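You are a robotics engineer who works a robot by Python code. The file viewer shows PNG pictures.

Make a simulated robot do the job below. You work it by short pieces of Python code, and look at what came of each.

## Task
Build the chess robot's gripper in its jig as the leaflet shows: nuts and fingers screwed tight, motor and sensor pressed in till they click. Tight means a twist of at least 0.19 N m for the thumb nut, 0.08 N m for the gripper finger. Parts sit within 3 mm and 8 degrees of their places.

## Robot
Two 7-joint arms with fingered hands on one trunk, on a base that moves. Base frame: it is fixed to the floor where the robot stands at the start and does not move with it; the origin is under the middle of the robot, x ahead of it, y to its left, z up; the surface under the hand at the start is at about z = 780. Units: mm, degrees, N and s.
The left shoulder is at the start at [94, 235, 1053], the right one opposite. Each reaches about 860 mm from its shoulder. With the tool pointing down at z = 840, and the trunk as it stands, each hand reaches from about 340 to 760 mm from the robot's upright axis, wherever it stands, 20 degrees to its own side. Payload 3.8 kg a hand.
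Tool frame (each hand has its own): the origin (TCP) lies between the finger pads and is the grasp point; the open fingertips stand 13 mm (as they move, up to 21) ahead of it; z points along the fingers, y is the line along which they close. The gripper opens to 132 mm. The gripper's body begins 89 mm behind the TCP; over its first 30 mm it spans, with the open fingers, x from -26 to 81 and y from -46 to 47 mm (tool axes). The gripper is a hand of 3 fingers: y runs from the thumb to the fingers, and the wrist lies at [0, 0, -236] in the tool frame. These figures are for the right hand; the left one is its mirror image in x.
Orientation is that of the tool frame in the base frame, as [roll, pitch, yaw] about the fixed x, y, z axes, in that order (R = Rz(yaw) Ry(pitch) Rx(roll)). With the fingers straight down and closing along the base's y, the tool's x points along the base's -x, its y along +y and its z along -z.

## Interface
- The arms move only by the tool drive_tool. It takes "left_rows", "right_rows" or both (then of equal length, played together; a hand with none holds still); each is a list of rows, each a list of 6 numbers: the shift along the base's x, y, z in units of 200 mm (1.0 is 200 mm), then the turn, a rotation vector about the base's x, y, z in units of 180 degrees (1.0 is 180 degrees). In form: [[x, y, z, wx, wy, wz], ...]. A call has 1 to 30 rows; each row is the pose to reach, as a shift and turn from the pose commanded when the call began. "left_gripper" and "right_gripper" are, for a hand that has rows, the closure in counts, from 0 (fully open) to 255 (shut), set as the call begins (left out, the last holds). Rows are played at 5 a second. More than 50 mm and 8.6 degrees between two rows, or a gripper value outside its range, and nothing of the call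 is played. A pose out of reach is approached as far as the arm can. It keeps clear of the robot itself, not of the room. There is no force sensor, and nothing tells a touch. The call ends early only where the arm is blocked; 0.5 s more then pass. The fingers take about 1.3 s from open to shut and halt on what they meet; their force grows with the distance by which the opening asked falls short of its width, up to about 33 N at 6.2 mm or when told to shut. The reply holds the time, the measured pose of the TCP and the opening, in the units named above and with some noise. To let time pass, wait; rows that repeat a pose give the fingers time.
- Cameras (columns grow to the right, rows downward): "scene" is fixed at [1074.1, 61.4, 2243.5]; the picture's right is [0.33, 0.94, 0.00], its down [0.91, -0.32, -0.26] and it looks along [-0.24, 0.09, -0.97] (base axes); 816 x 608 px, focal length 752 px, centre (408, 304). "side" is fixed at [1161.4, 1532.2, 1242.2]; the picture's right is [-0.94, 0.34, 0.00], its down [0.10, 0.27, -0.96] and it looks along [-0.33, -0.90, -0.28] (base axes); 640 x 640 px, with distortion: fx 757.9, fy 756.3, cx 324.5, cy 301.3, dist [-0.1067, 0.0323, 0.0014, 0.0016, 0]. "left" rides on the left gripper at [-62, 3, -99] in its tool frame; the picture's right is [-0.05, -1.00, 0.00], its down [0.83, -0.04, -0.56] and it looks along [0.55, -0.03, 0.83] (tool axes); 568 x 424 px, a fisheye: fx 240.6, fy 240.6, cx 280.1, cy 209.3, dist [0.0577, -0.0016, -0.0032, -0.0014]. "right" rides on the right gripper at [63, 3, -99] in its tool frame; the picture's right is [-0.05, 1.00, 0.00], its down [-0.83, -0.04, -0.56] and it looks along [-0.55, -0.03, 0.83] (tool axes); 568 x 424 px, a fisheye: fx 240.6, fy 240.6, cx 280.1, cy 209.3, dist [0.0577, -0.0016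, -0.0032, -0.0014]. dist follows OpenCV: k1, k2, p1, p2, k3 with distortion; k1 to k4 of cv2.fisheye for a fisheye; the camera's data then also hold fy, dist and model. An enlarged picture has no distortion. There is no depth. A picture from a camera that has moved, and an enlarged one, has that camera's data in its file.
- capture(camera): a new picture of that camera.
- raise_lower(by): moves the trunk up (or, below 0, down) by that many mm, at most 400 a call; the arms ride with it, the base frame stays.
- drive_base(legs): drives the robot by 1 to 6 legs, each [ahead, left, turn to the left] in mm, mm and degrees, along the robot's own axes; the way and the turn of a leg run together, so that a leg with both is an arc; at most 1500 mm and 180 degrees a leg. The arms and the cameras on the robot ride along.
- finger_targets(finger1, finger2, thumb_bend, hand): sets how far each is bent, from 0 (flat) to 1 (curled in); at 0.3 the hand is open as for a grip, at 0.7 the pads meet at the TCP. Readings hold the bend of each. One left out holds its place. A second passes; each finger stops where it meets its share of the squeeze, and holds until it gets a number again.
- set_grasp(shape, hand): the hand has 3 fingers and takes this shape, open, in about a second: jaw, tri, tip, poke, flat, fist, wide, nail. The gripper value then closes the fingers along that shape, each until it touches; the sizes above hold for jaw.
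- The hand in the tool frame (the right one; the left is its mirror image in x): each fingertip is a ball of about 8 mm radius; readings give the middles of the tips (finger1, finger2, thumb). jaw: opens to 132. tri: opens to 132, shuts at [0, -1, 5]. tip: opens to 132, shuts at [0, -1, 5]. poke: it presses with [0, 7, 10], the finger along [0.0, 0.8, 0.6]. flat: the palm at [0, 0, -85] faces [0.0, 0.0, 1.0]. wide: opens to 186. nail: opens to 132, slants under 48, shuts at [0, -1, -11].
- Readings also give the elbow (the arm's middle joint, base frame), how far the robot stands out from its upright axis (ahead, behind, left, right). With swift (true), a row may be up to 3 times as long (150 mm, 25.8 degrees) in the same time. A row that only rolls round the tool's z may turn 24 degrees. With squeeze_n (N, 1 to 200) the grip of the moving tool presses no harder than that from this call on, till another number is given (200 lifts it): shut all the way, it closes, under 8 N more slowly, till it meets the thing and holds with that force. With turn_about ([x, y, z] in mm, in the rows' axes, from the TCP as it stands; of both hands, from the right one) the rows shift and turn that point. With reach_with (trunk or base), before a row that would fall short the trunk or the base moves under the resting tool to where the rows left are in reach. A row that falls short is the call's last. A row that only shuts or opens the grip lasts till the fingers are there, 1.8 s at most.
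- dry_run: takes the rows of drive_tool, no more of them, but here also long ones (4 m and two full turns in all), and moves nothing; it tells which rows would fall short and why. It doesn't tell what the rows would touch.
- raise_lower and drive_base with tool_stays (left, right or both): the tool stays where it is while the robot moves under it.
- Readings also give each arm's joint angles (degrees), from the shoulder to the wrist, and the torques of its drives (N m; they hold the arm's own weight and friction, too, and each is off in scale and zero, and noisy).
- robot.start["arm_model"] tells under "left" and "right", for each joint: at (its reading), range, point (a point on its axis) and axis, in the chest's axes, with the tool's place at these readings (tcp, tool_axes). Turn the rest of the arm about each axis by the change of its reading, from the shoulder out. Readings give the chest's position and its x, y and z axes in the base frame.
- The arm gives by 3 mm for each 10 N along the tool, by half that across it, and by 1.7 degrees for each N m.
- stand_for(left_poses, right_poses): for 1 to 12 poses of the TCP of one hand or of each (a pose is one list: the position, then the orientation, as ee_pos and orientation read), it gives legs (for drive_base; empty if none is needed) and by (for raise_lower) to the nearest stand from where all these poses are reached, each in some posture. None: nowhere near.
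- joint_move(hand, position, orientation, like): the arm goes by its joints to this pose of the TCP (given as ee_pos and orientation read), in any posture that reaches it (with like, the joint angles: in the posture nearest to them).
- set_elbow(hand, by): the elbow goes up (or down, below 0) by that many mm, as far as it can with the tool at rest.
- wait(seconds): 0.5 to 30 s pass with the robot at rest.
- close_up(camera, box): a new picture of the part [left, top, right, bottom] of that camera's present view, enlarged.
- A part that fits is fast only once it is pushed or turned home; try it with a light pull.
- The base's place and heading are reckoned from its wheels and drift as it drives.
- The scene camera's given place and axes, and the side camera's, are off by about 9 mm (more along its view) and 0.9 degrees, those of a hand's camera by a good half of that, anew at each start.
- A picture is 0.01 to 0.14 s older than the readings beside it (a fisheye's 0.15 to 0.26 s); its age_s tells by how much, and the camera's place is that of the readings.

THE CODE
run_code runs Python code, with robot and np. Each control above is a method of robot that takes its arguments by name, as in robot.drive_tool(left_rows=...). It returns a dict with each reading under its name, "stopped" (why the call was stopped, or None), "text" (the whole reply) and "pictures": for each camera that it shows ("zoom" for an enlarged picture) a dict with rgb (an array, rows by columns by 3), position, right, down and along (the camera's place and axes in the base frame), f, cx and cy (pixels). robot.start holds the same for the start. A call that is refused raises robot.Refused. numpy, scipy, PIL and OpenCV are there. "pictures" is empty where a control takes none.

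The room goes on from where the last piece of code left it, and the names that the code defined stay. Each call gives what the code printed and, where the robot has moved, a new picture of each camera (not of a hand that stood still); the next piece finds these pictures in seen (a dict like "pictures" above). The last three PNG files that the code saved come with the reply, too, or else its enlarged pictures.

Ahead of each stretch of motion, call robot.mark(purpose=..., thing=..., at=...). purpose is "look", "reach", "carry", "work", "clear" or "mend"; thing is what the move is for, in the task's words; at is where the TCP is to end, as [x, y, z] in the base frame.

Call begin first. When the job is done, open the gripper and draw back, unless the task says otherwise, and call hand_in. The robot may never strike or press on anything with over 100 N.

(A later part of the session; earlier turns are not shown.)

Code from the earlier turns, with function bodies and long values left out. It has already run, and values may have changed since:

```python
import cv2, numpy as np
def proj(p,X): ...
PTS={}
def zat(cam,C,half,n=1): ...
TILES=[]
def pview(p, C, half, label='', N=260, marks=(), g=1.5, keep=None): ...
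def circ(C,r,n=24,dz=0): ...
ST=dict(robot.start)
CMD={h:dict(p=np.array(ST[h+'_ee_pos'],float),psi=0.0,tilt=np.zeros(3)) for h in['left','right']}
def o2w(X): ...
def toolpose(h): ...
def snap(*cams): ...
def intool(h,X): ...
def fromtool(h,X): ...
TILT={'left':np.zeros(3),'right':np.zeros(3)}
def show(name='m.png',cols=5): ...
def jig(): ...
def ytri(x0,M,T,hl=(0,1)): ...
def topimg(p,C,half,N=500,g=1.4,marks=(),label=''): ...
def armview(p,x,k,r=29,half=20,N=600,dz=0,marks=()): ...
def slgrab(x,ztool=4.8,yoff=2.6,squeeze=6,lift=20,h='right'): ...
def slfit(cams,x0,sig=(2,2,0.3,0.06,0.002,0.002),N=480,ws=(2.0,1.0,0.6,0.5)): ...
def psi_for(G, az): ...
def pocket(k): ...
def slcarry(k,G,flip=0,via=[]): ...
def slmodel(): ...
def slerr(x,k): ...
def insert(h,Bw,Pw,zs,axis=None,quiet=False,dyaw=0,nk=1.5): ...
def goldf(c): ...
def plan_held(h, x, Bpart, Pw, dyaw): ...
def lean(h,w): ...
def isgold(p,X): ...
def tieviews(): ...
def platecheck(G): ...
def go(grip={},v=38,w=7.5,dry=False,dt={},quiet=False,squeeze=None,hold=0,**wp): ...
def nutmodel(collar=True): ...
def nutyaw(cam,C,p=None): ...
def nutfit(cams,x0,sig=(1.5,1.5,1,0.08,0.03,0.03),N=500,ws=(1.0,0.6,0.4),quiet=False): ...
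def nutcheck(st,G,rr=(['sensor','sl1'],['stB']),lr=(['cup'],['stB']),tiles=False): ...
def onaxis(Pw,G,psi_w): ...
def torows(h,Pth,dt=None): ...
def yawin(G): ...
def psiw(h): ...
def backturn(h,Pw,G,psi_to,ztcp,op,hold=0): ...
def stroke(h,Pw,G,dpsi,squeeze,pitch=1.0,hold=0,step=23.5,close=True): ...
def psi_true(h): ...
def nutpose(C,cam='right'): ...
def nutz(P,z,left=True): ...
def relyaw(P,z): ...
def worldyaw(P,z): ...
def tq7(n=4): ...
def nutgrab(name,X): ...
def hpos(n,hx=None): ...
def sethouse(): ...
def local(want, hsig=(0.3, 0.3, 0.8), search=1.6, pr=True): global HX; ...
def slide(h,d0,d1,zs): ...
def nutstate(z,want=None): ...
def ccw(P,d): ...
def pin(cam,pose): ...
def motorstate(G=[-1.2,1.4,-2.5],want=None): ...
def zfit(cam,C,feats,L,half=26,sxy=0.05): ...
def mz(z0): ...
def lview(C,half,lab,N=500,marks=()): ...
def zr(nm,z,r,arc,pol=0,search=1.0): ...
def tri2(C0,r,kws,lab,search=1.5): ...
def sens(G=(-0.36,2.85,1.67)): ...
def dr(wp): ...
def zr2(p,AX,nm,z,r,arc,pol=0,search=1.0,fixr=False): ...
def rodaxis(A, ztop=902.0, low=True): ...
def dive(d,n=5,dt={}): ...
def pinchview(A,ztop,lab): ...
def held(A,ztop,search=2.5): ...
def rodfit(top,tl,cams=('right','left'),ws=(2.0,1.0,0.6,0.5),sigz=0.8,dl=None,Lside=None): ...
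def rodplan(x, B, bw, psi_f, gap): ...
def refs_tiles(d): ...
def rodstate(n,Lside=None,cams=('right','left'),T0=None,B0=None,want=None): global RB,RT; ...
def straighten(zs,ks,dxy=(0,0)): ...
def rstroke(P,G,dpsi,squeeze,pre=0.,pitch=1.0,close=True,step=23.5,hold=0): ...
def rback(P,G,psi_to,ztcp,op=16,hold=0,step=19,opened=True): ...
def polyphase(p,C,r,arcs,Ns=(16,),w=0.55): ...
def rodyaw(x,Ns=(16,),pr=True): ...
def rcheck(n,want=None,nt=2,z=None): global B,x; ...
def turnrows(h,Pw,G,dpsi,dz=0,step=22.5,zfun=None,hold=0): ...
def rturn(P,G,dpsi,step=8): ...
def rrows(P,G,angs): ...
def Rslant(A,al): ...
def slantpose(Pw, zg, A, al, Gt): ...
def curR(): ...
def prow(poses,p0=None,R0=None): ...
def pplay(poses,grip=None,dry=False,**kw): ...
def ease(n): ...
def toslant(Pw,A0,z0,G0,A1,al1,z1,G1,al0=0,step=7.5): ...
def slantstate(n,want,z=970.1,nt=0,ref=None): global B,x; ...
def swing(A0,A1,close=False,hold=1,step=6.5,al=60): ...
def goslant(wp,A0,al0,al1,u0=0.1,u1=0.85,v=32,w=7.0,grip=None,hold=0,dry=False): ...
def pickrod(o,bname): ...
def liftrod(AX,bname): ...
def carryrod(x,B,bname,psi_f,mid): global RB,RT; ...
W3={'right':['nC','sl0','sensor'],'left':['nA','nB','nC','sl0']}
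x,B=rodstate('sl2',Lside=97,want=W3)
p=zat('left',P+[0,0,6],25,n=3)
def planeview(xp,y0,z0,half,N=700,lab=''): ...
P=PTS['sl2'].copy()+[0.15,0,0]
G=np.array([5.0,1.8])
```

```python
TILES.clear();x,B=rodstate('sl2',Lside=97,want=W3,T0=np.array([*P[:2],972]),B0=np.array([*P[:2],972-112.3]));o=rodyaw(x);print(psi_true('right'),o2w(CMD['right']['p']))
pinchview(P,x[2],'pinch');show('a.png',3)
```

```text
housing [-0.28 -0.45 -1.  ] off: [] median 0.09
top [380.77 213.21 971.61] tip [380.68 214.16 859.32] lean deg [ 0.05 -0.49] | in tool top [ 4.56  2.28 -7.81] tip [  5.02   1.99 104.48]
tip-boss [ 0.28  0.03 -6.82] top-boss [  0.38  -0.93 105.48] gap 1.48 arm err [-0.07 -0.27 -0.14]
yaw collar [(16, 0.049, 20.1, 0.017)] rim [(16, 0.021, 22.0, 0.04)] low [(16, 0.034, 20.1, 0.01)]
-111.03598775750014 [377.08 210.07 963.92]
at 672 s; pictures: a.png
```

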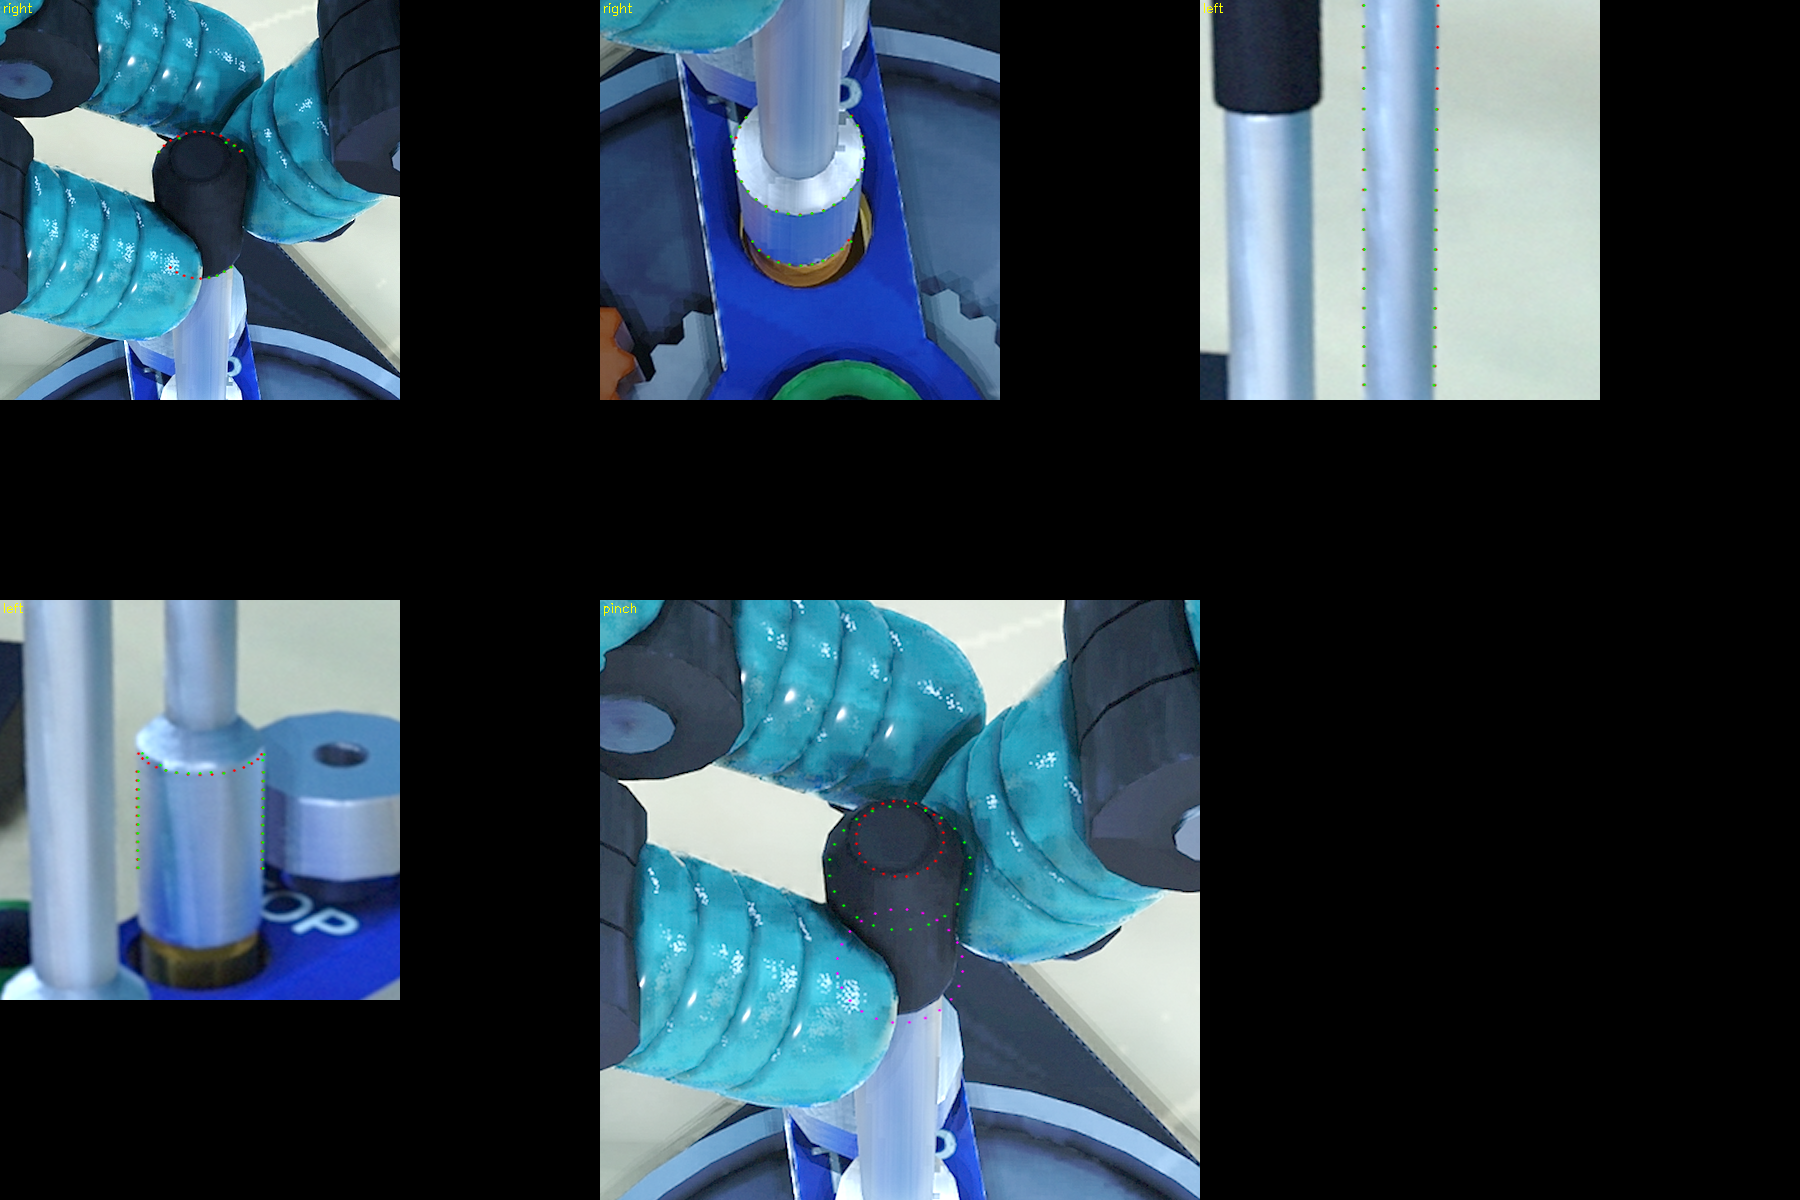

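```python
P=np.array([380.65,214.05,PTS['sl2'][2]]);G=np.array([5.8,1.4])
rback(P,G,214,966.8,op=15,hold=3,step=19,opened=False)
print(ST['right_fingertips'],ST['right_joint angles'])
TILES.clear();x,B=rodstate('sl2',Lside=97,want=W3,T0=np.array([*P[:2],971.6]),B0=np.array([*P[:2],971.6-112.3]));o=rodyaw(x);print(psi_true('right'),o2w(CMD['right']['p']))
pinchview(P,x[2],'pinch');planeview(9,-35,-15,40,N=600,lab='thumb x=9');show('a.png',3)
```

```text
[[11.0, 15.9, 5.2], [-12.4, 14.4, 5.2], [0.4, -16.5, 4.4]] [120.2, 59.4, -55.1, 124.6, 112.2, -103.1, -157.2]
housing [-0.24 -0.54 -0.99] off: [] median 0.13
top [380.69 214.35 971.7 ] tip [380.57 214.37 859.4 ] lean deg [ 0.06 -0.01] | in tool top [ 6.52  0.59 -5.35] tip [  6.53   0.53 106.95]
tip-boss [ 0.13  0.32 -6.74] top-boss [  0.24   0.3  105.56] gap 1.56 arm err [-0.12 -0.76 -0.45]
yaw collar [(16, 0.048, 19.9, 0.016)] rim [(16, 0.04, 19.7, 0.007)] low [(16, 0.038, 19.3, 0.005)]
-146.17073411589135 [375.06 211.97 966.8 ]
at 678 s; pictures: scene, right, side, a.png
```

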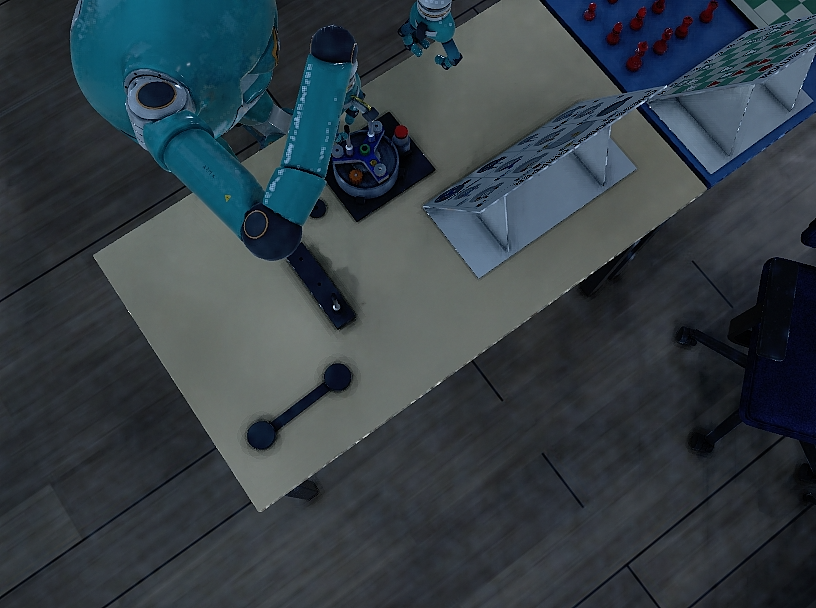

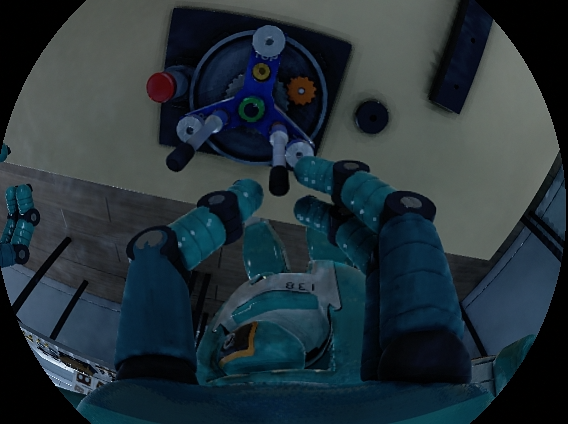

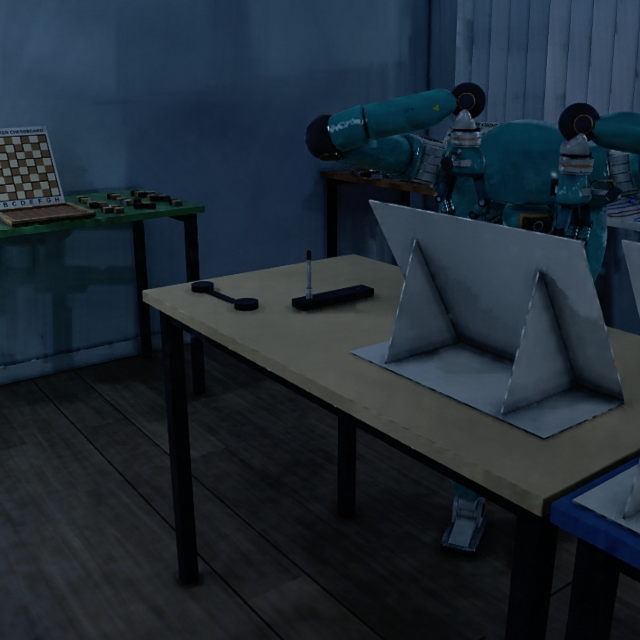

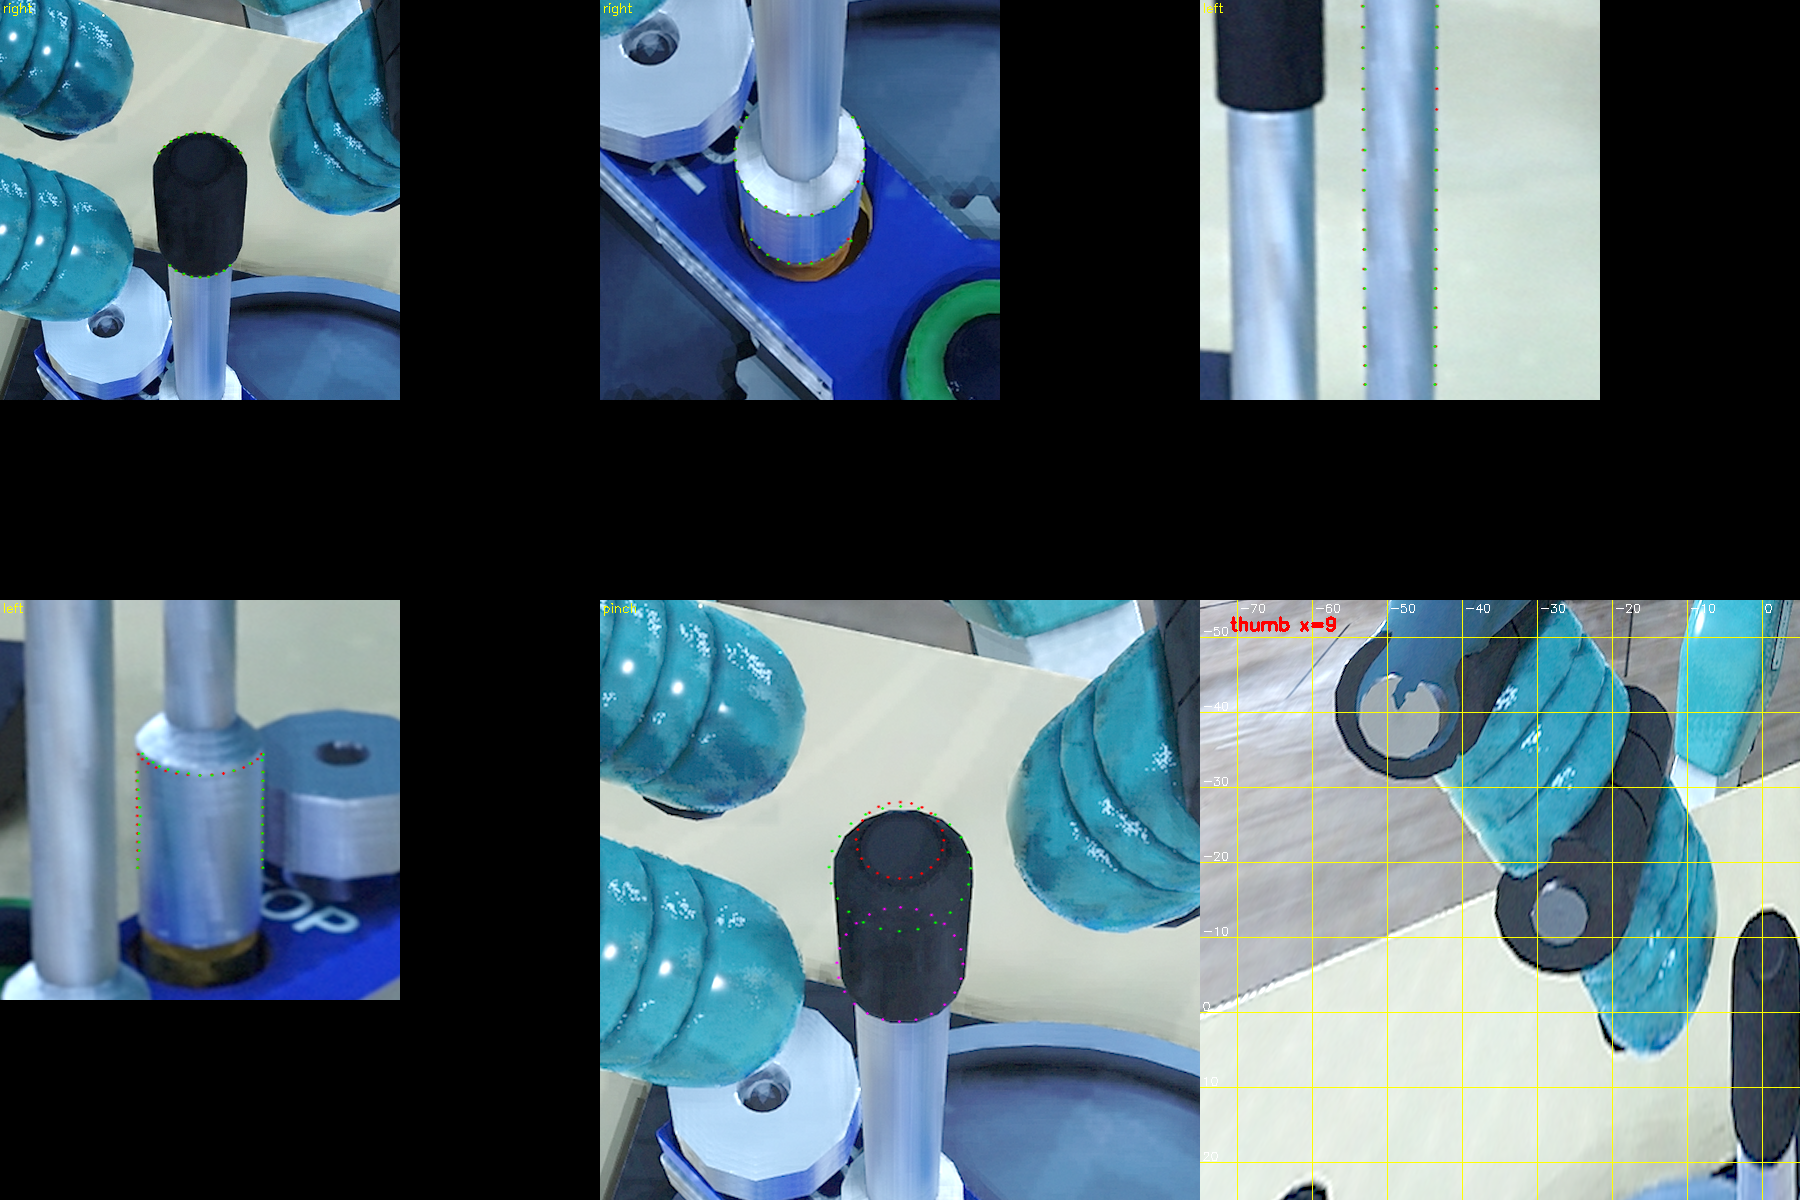

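```python
P=np.array([380.65,214.3,PTS['sl2'][2]]);G=np.array([5.8,1.4])
rstroke(P,G,-328,20,step=19,hold=2)
TILES.clear();x,B=rodstate('sl2',Lside=97,want=W3,T0=np.array([*P[:2],970.8]),B0=np.array([*P[:2],970.8-112.3]));o=rodyaw(x);print(psi_true('right'),o2w(CMD['right']['p']))
pinchview(P,x[2],'pinch');show('a.png',3)
```

```text
t 5.2 psi -114 j7 158.3 tq7 -0.03 [[12.0, 10.5, 5.0], [-11.7, 0.2, 1.7], [-0.5, -7.7, 2.8]] err [-0.1  -0.41 -0.99]
housing [-0.23 -0.51 -1.05] off: [] median 0.11
top [381.74 214.51 971.38] tip [380.66 214.35 859.09] lean deg [0.55 0.08] | in tool top [ 6.67  2.21 -5.86] tip [  5.77   1.18 106.43]
tip-boss [ 0.24  0.27 -7.05] top-boss [  1.33   0.43 105.25] gap 1.25 arm err [ 0.01 -0.24 -0.39]
yaw collar [(16, 0.054, 22.0, 0.018)] rim [(16, 0.036, 21.7, 0.007)] low [(16, 0.039, 0.1, 0.008)]
-114.02355234730338 [377.01 209.57 965.89]
at 683 s; pictures: scene, right, side, a.png
```

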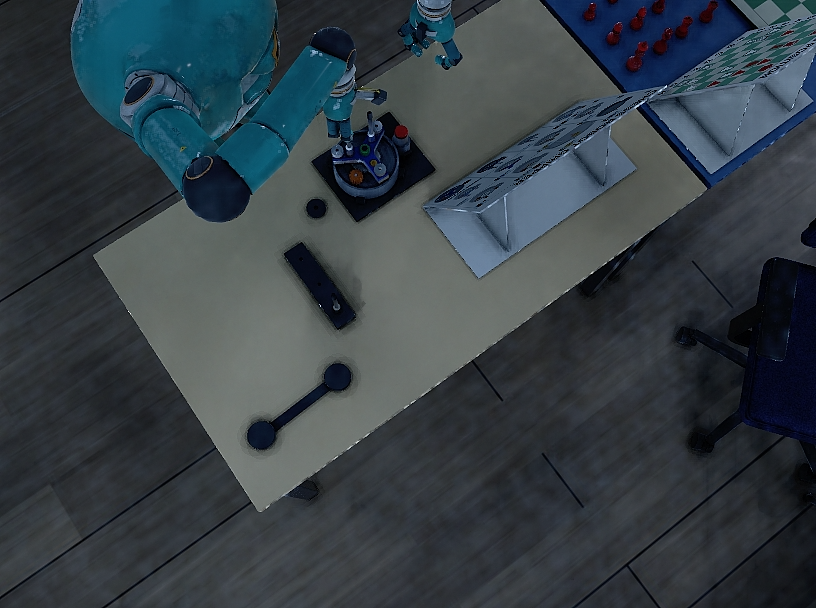

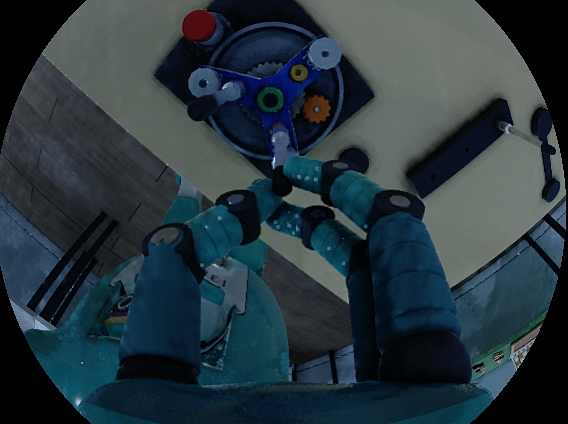

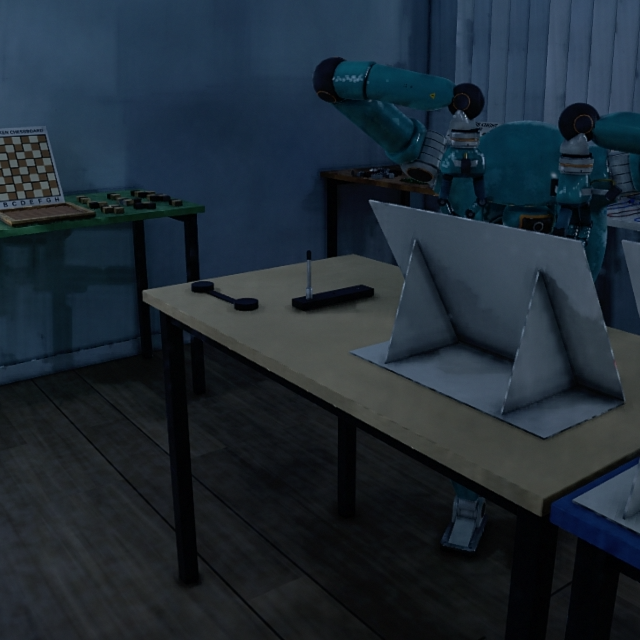

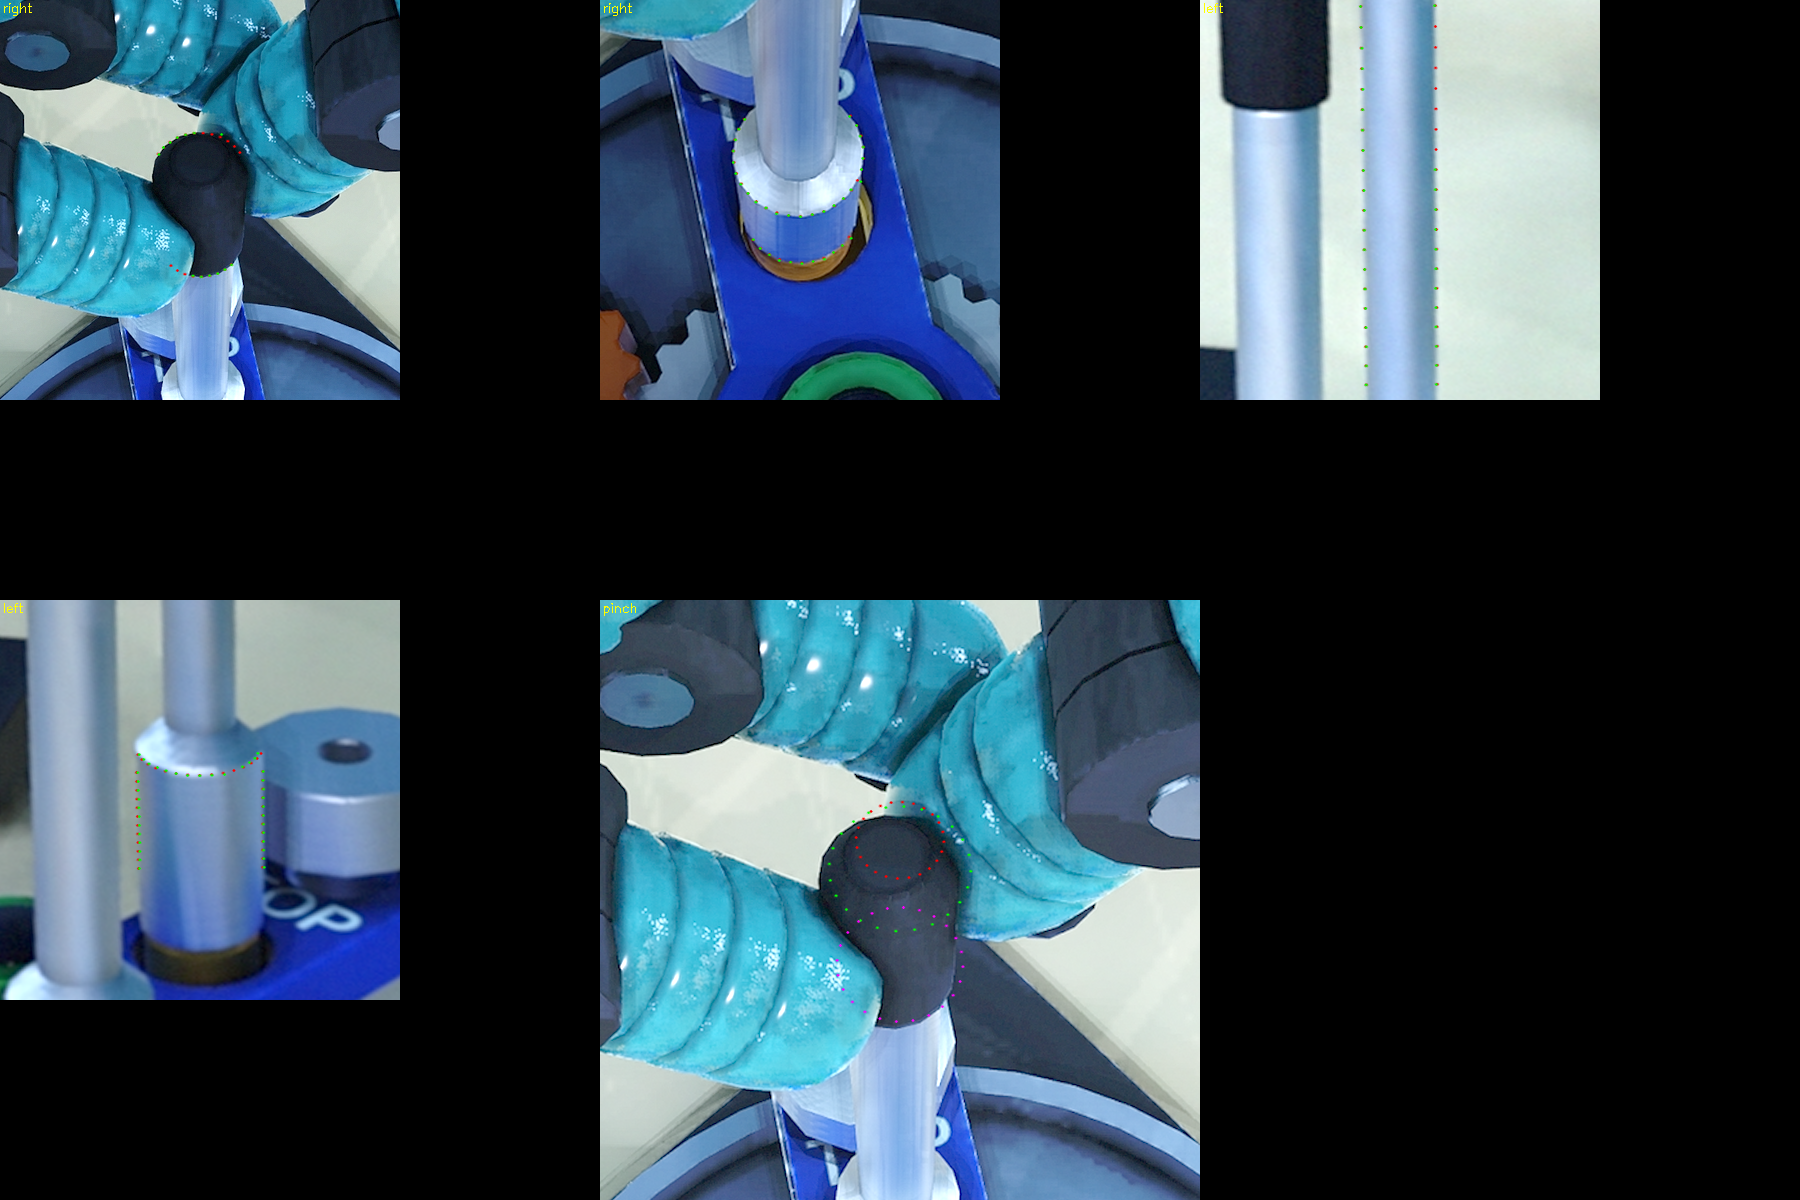

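```python
tq7(4)
for k in range(2):
    TILES.clear();x,B=rodstate('sl2',Lside=97,want=W3,T0=x[:3],B0=B)
TILES.clear()
P1=np.array([366.85,264.35,866.1])
for cam in ['left','right']:
    p=zat(cam,P+[0,0,8],22,n=4);pview(p,P+[0,0,8],20,cam+' f2',N=700,g=2,marks=[circ([*P[:2],866.1+22],6.96,24),circ([*P[:2],866.1],6.96,24),circ([*P[:2],866.1-4],6.5,24)])
    try:
        p=zat(cam,P1+[0,0,8],22,n=4);pview(p,P1+[0,0,8],20,cam+' f1',N=700,g=2,marks=[circ([*P1[:2],866.1+22],6.96,24),circ([*P1[:2],866.1],6.96,24),circ([*P1[:2],866.1-4],6.5,24)])
    except Exception as e: print(e)
show('a.png',2)
```

```text
tq7 [-0.03, -0.17, -0.12, -0.11] mean -0.107
housing [-0.29 -0.44 -1.04] off: [] median 0.11
top [381.63 214.6  971.41] tip [380.8  214.33 859.12] lean deg [0.43 0.14] | in tool top [ 6.61  1.91 -5.96] tip [  5.7    1.12 106.34]
tip-boss [ 0.44  0.18 -7.02] top-boss [  1.27   0.45 105.28] gap 1.28 arm err [ 0.21 -0.23 -0.45]
housing [-0.32 -0.38 -1.05] off: [] median 0.10
top [381.68 214.51 971.36] tip [380.79 214.35 859.06] lean deg [0.45 0.09] | in tool top [ 6.55  1.98 -5.9 ] tip [  5.71   1.1  106.39]
tip-boss [ 0.46  0.13 -7.08] top-boss [  1.35   0.3  105.22] gap 1.22 arm err [ 0.21 -0.23 -0.46]
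at 685 s; pictures: scene, side, a.png
```

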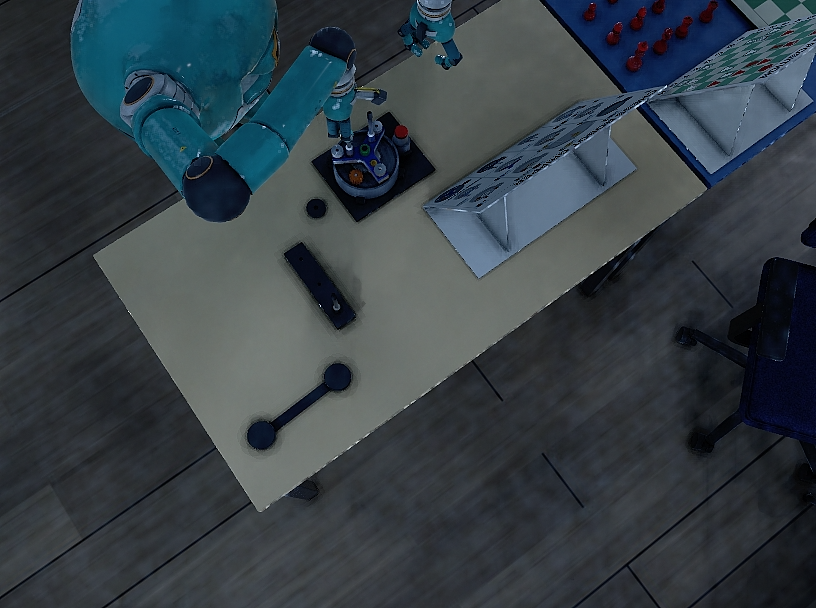

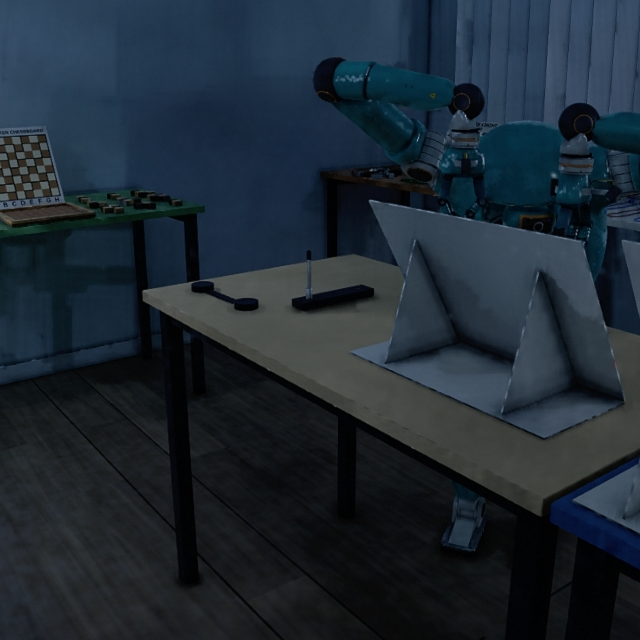

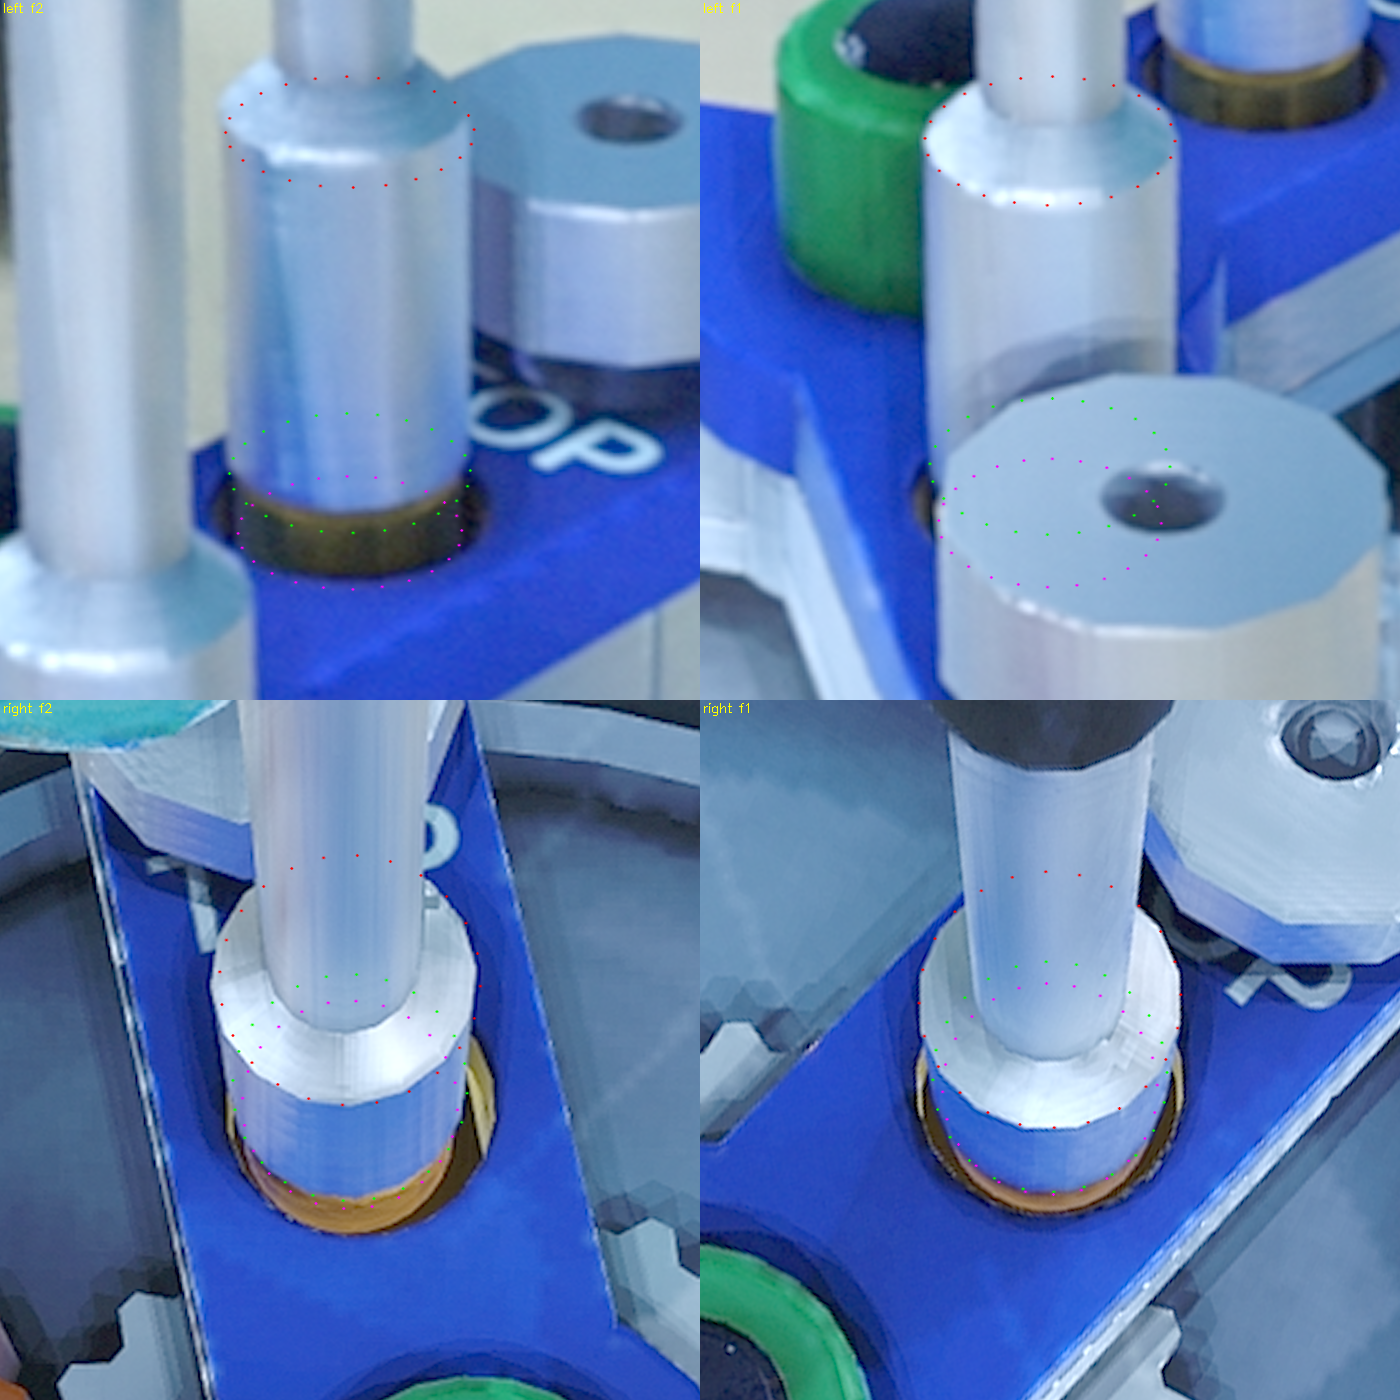

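```python
P=np.array([380.65,214.3,PTS['sl2'][2]]);G=np.array([5.6,1.4])
rback(P,G,214,965.6,op=14,hold=3,step=19,opened=False)
print(ST['right_fingertips'],ST['right_joint angles'])
TILES.clear();x,B=rodstate('sl2',Lside=97,want=W3,T0=np.array([*P[:2],971.0]),B0=np.array([*P[:2],971.0-112.3]));o=rodyaw(x);print(psi_true('right'),o2w(CMD['right']['p']))
TILES.clear();p=zat('left',P+[0,0,8],22,n=4);pview(p,P+[0,0,8],20,'f2',N=700,g=2,marks=[circ([*P[:2],866.1+22],6.96,24),circ([*P[:2],866.1],6.96,24),circ([*P[:2],866.1-4],6.5,24)])
pinchview(P,x[2],'pinch');show('a.png',3)
```

```text
[[11.7, 14.8, 6.8], [-12.0, 15.3, 4.6], [0.5, -16.4, 4.3]] [120.7, 59.8, -55.6, 124.7, 112.2, -102.5, -157.6]
housing [-0.26 -0.58 -1.05] off: [] median 0.10
top [380.64 214.32 971.18] tip [380.55 214.35 858.88] lean deg [ 0.05 -0.02] | in tool top [ 5.76  1.18 -5.73] tip [  5.62   1.63 106.57]
tip-boss [ 0.16  0.35 -7.26] top-boss [  0.25   0.31 105.04] gap 1.04 arm err [-0.03 -0.21 -0.16]
yaw collar [(16, 0.051, 20.6, 0.017)] rim [(16, 0.035, 19.9, 0.005)] low [(16, 0.038, 20.4, 0.006)]
-146.10380465383952 [375.22 212.33 965.6 ]
at 690 s; pictures: scene, right, side, a.png
```

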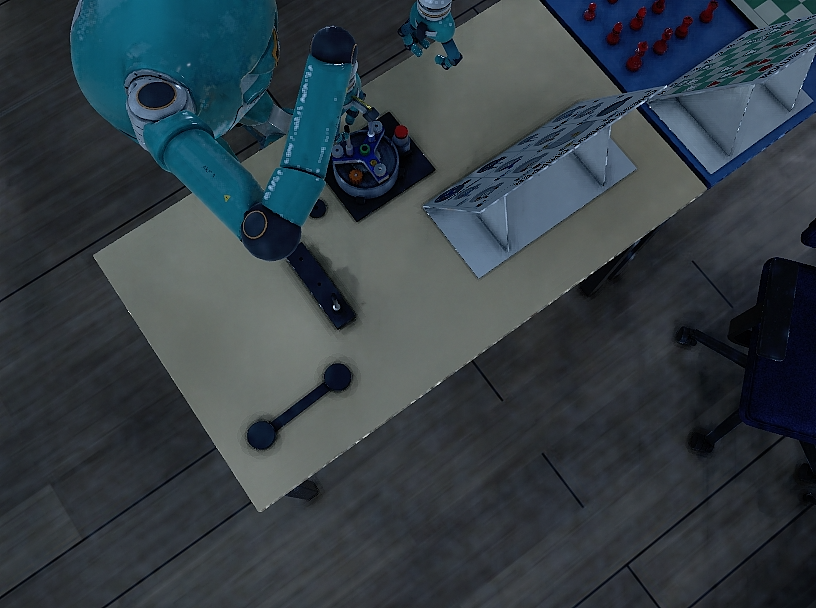

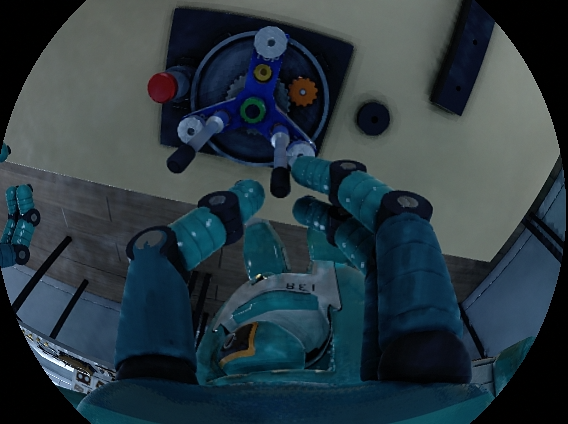

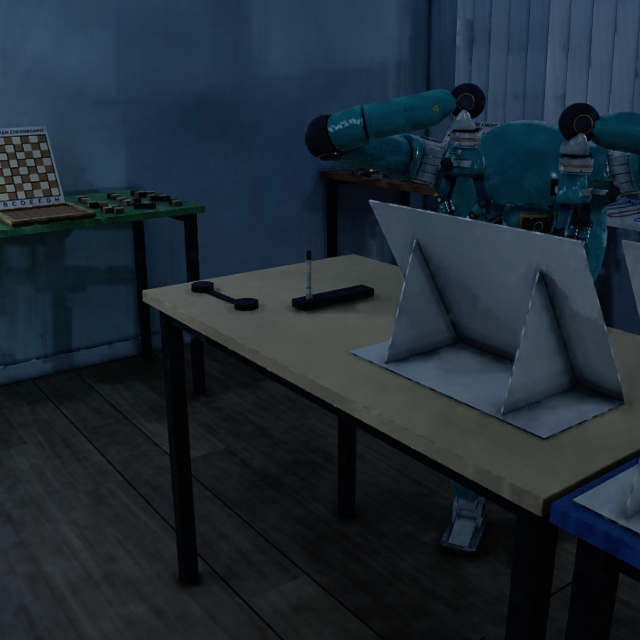

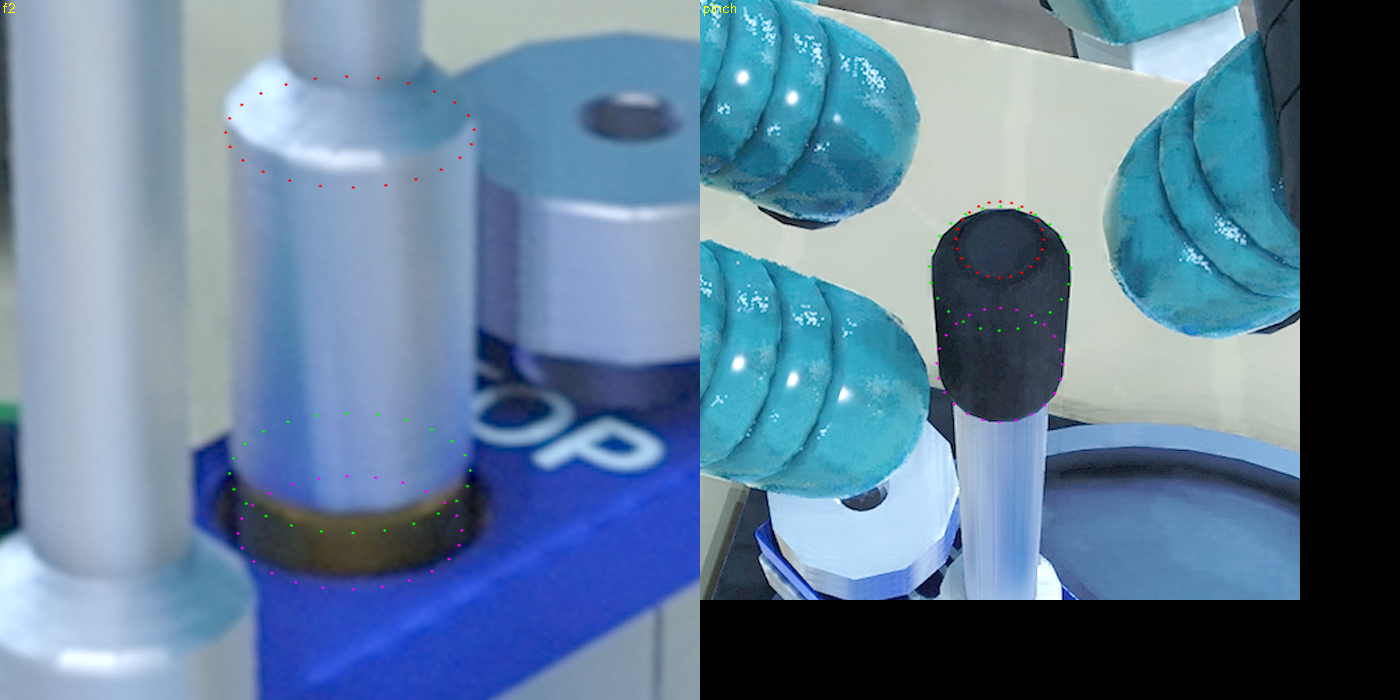

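```python
def gapview(lab):
    p=zat('left',P+[0,0,8],22,n=4);pview(p,P+[0,0,8],20,lab,N=600,g=2,marks=[circ([*P[:2],866.1+22],6.96,24),circ([*P[:2],866.1],6.96,24)])
rstroke(P,G,-150,20,step=19,hold=2,pre=0.3)
TILES.clear();snap('right','left');refs_tiles({'right':['nA','nB','nC','sl0','sensor']});show('b.png',5)
```

```text
t 3.2 psi 64 j7 -15.5 tq7 -0.23 [[11.6, 8.7, 6.7], [-11.8, -1.3, 0.4], [-0.2, -8.1, 3.1]] err [-0.02 -0.21  1.22]
at 694 s; pictures: scene, right, side, b.png
```

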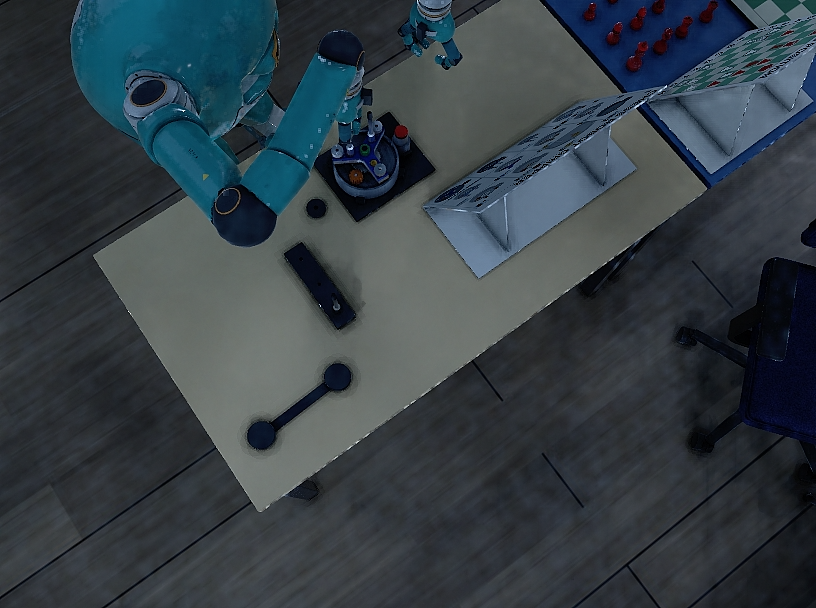

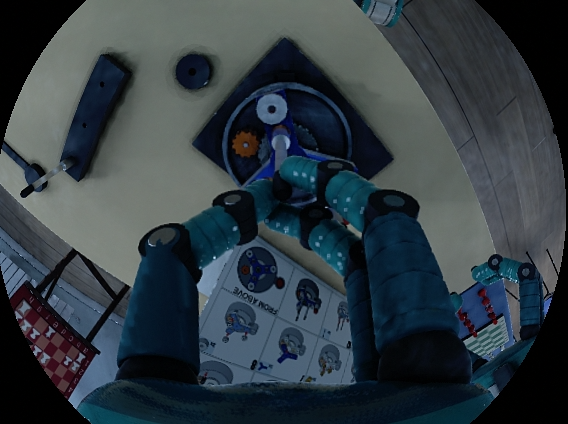

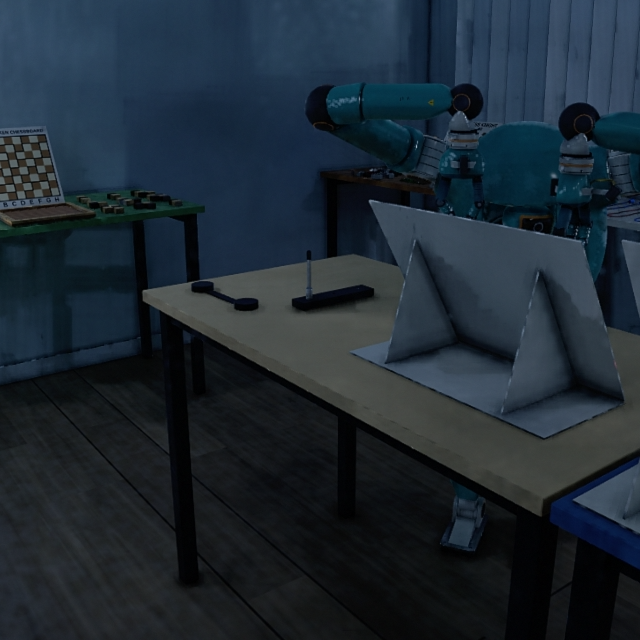

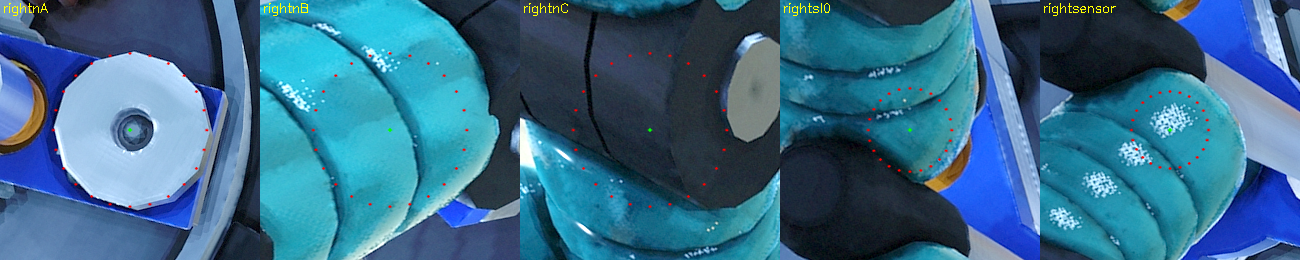

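```python
W4r={'right':['nA'],'left':['nA','nB','nC','sl0']}
TILES.clear();x,B=rodstate('sl2',Lside=97,want=W4r,T0=np.array([*P[:2],970.7]),B0=np.array([*P[:2],970.7-112.3]));o=rodyaw(x);print(psi_true('right'),o2w(CMD['right']['p']))
TILES.clear();gapview('half');pinchview(P,x[2],'pinch');show('a.png',3);tq7(3)
```

```text
housing [-0.22 -0.66 -1.05] off: [] median 0.09
top [379.61 215.66 971.19] tip [381.02 215.61 858.9 ] lean deg [-0.72  0.03] | in tool top [ 4.85  2.75 -6.1 ] tip [  3.53   1.5  106.18]
tip-boss [ 0.6   1.68 -7.24] top-boss [ -0.81   1.73 105.05] gap 1.05 arm err [-0.15  0.03  0.17]
yaw collar [(16, 0.048, 18.2, 0.017)] rim [(16, 0.05, 10.1, 0.053)] low [(16, 0.046, 4.8, 0.022)]
63.706248614872436 [384.36 218.72 964.88]
tq7 [-0.23, -0.17, -0.08] mean -0.160
at 695 s; pictures: scene, side, a.png
```

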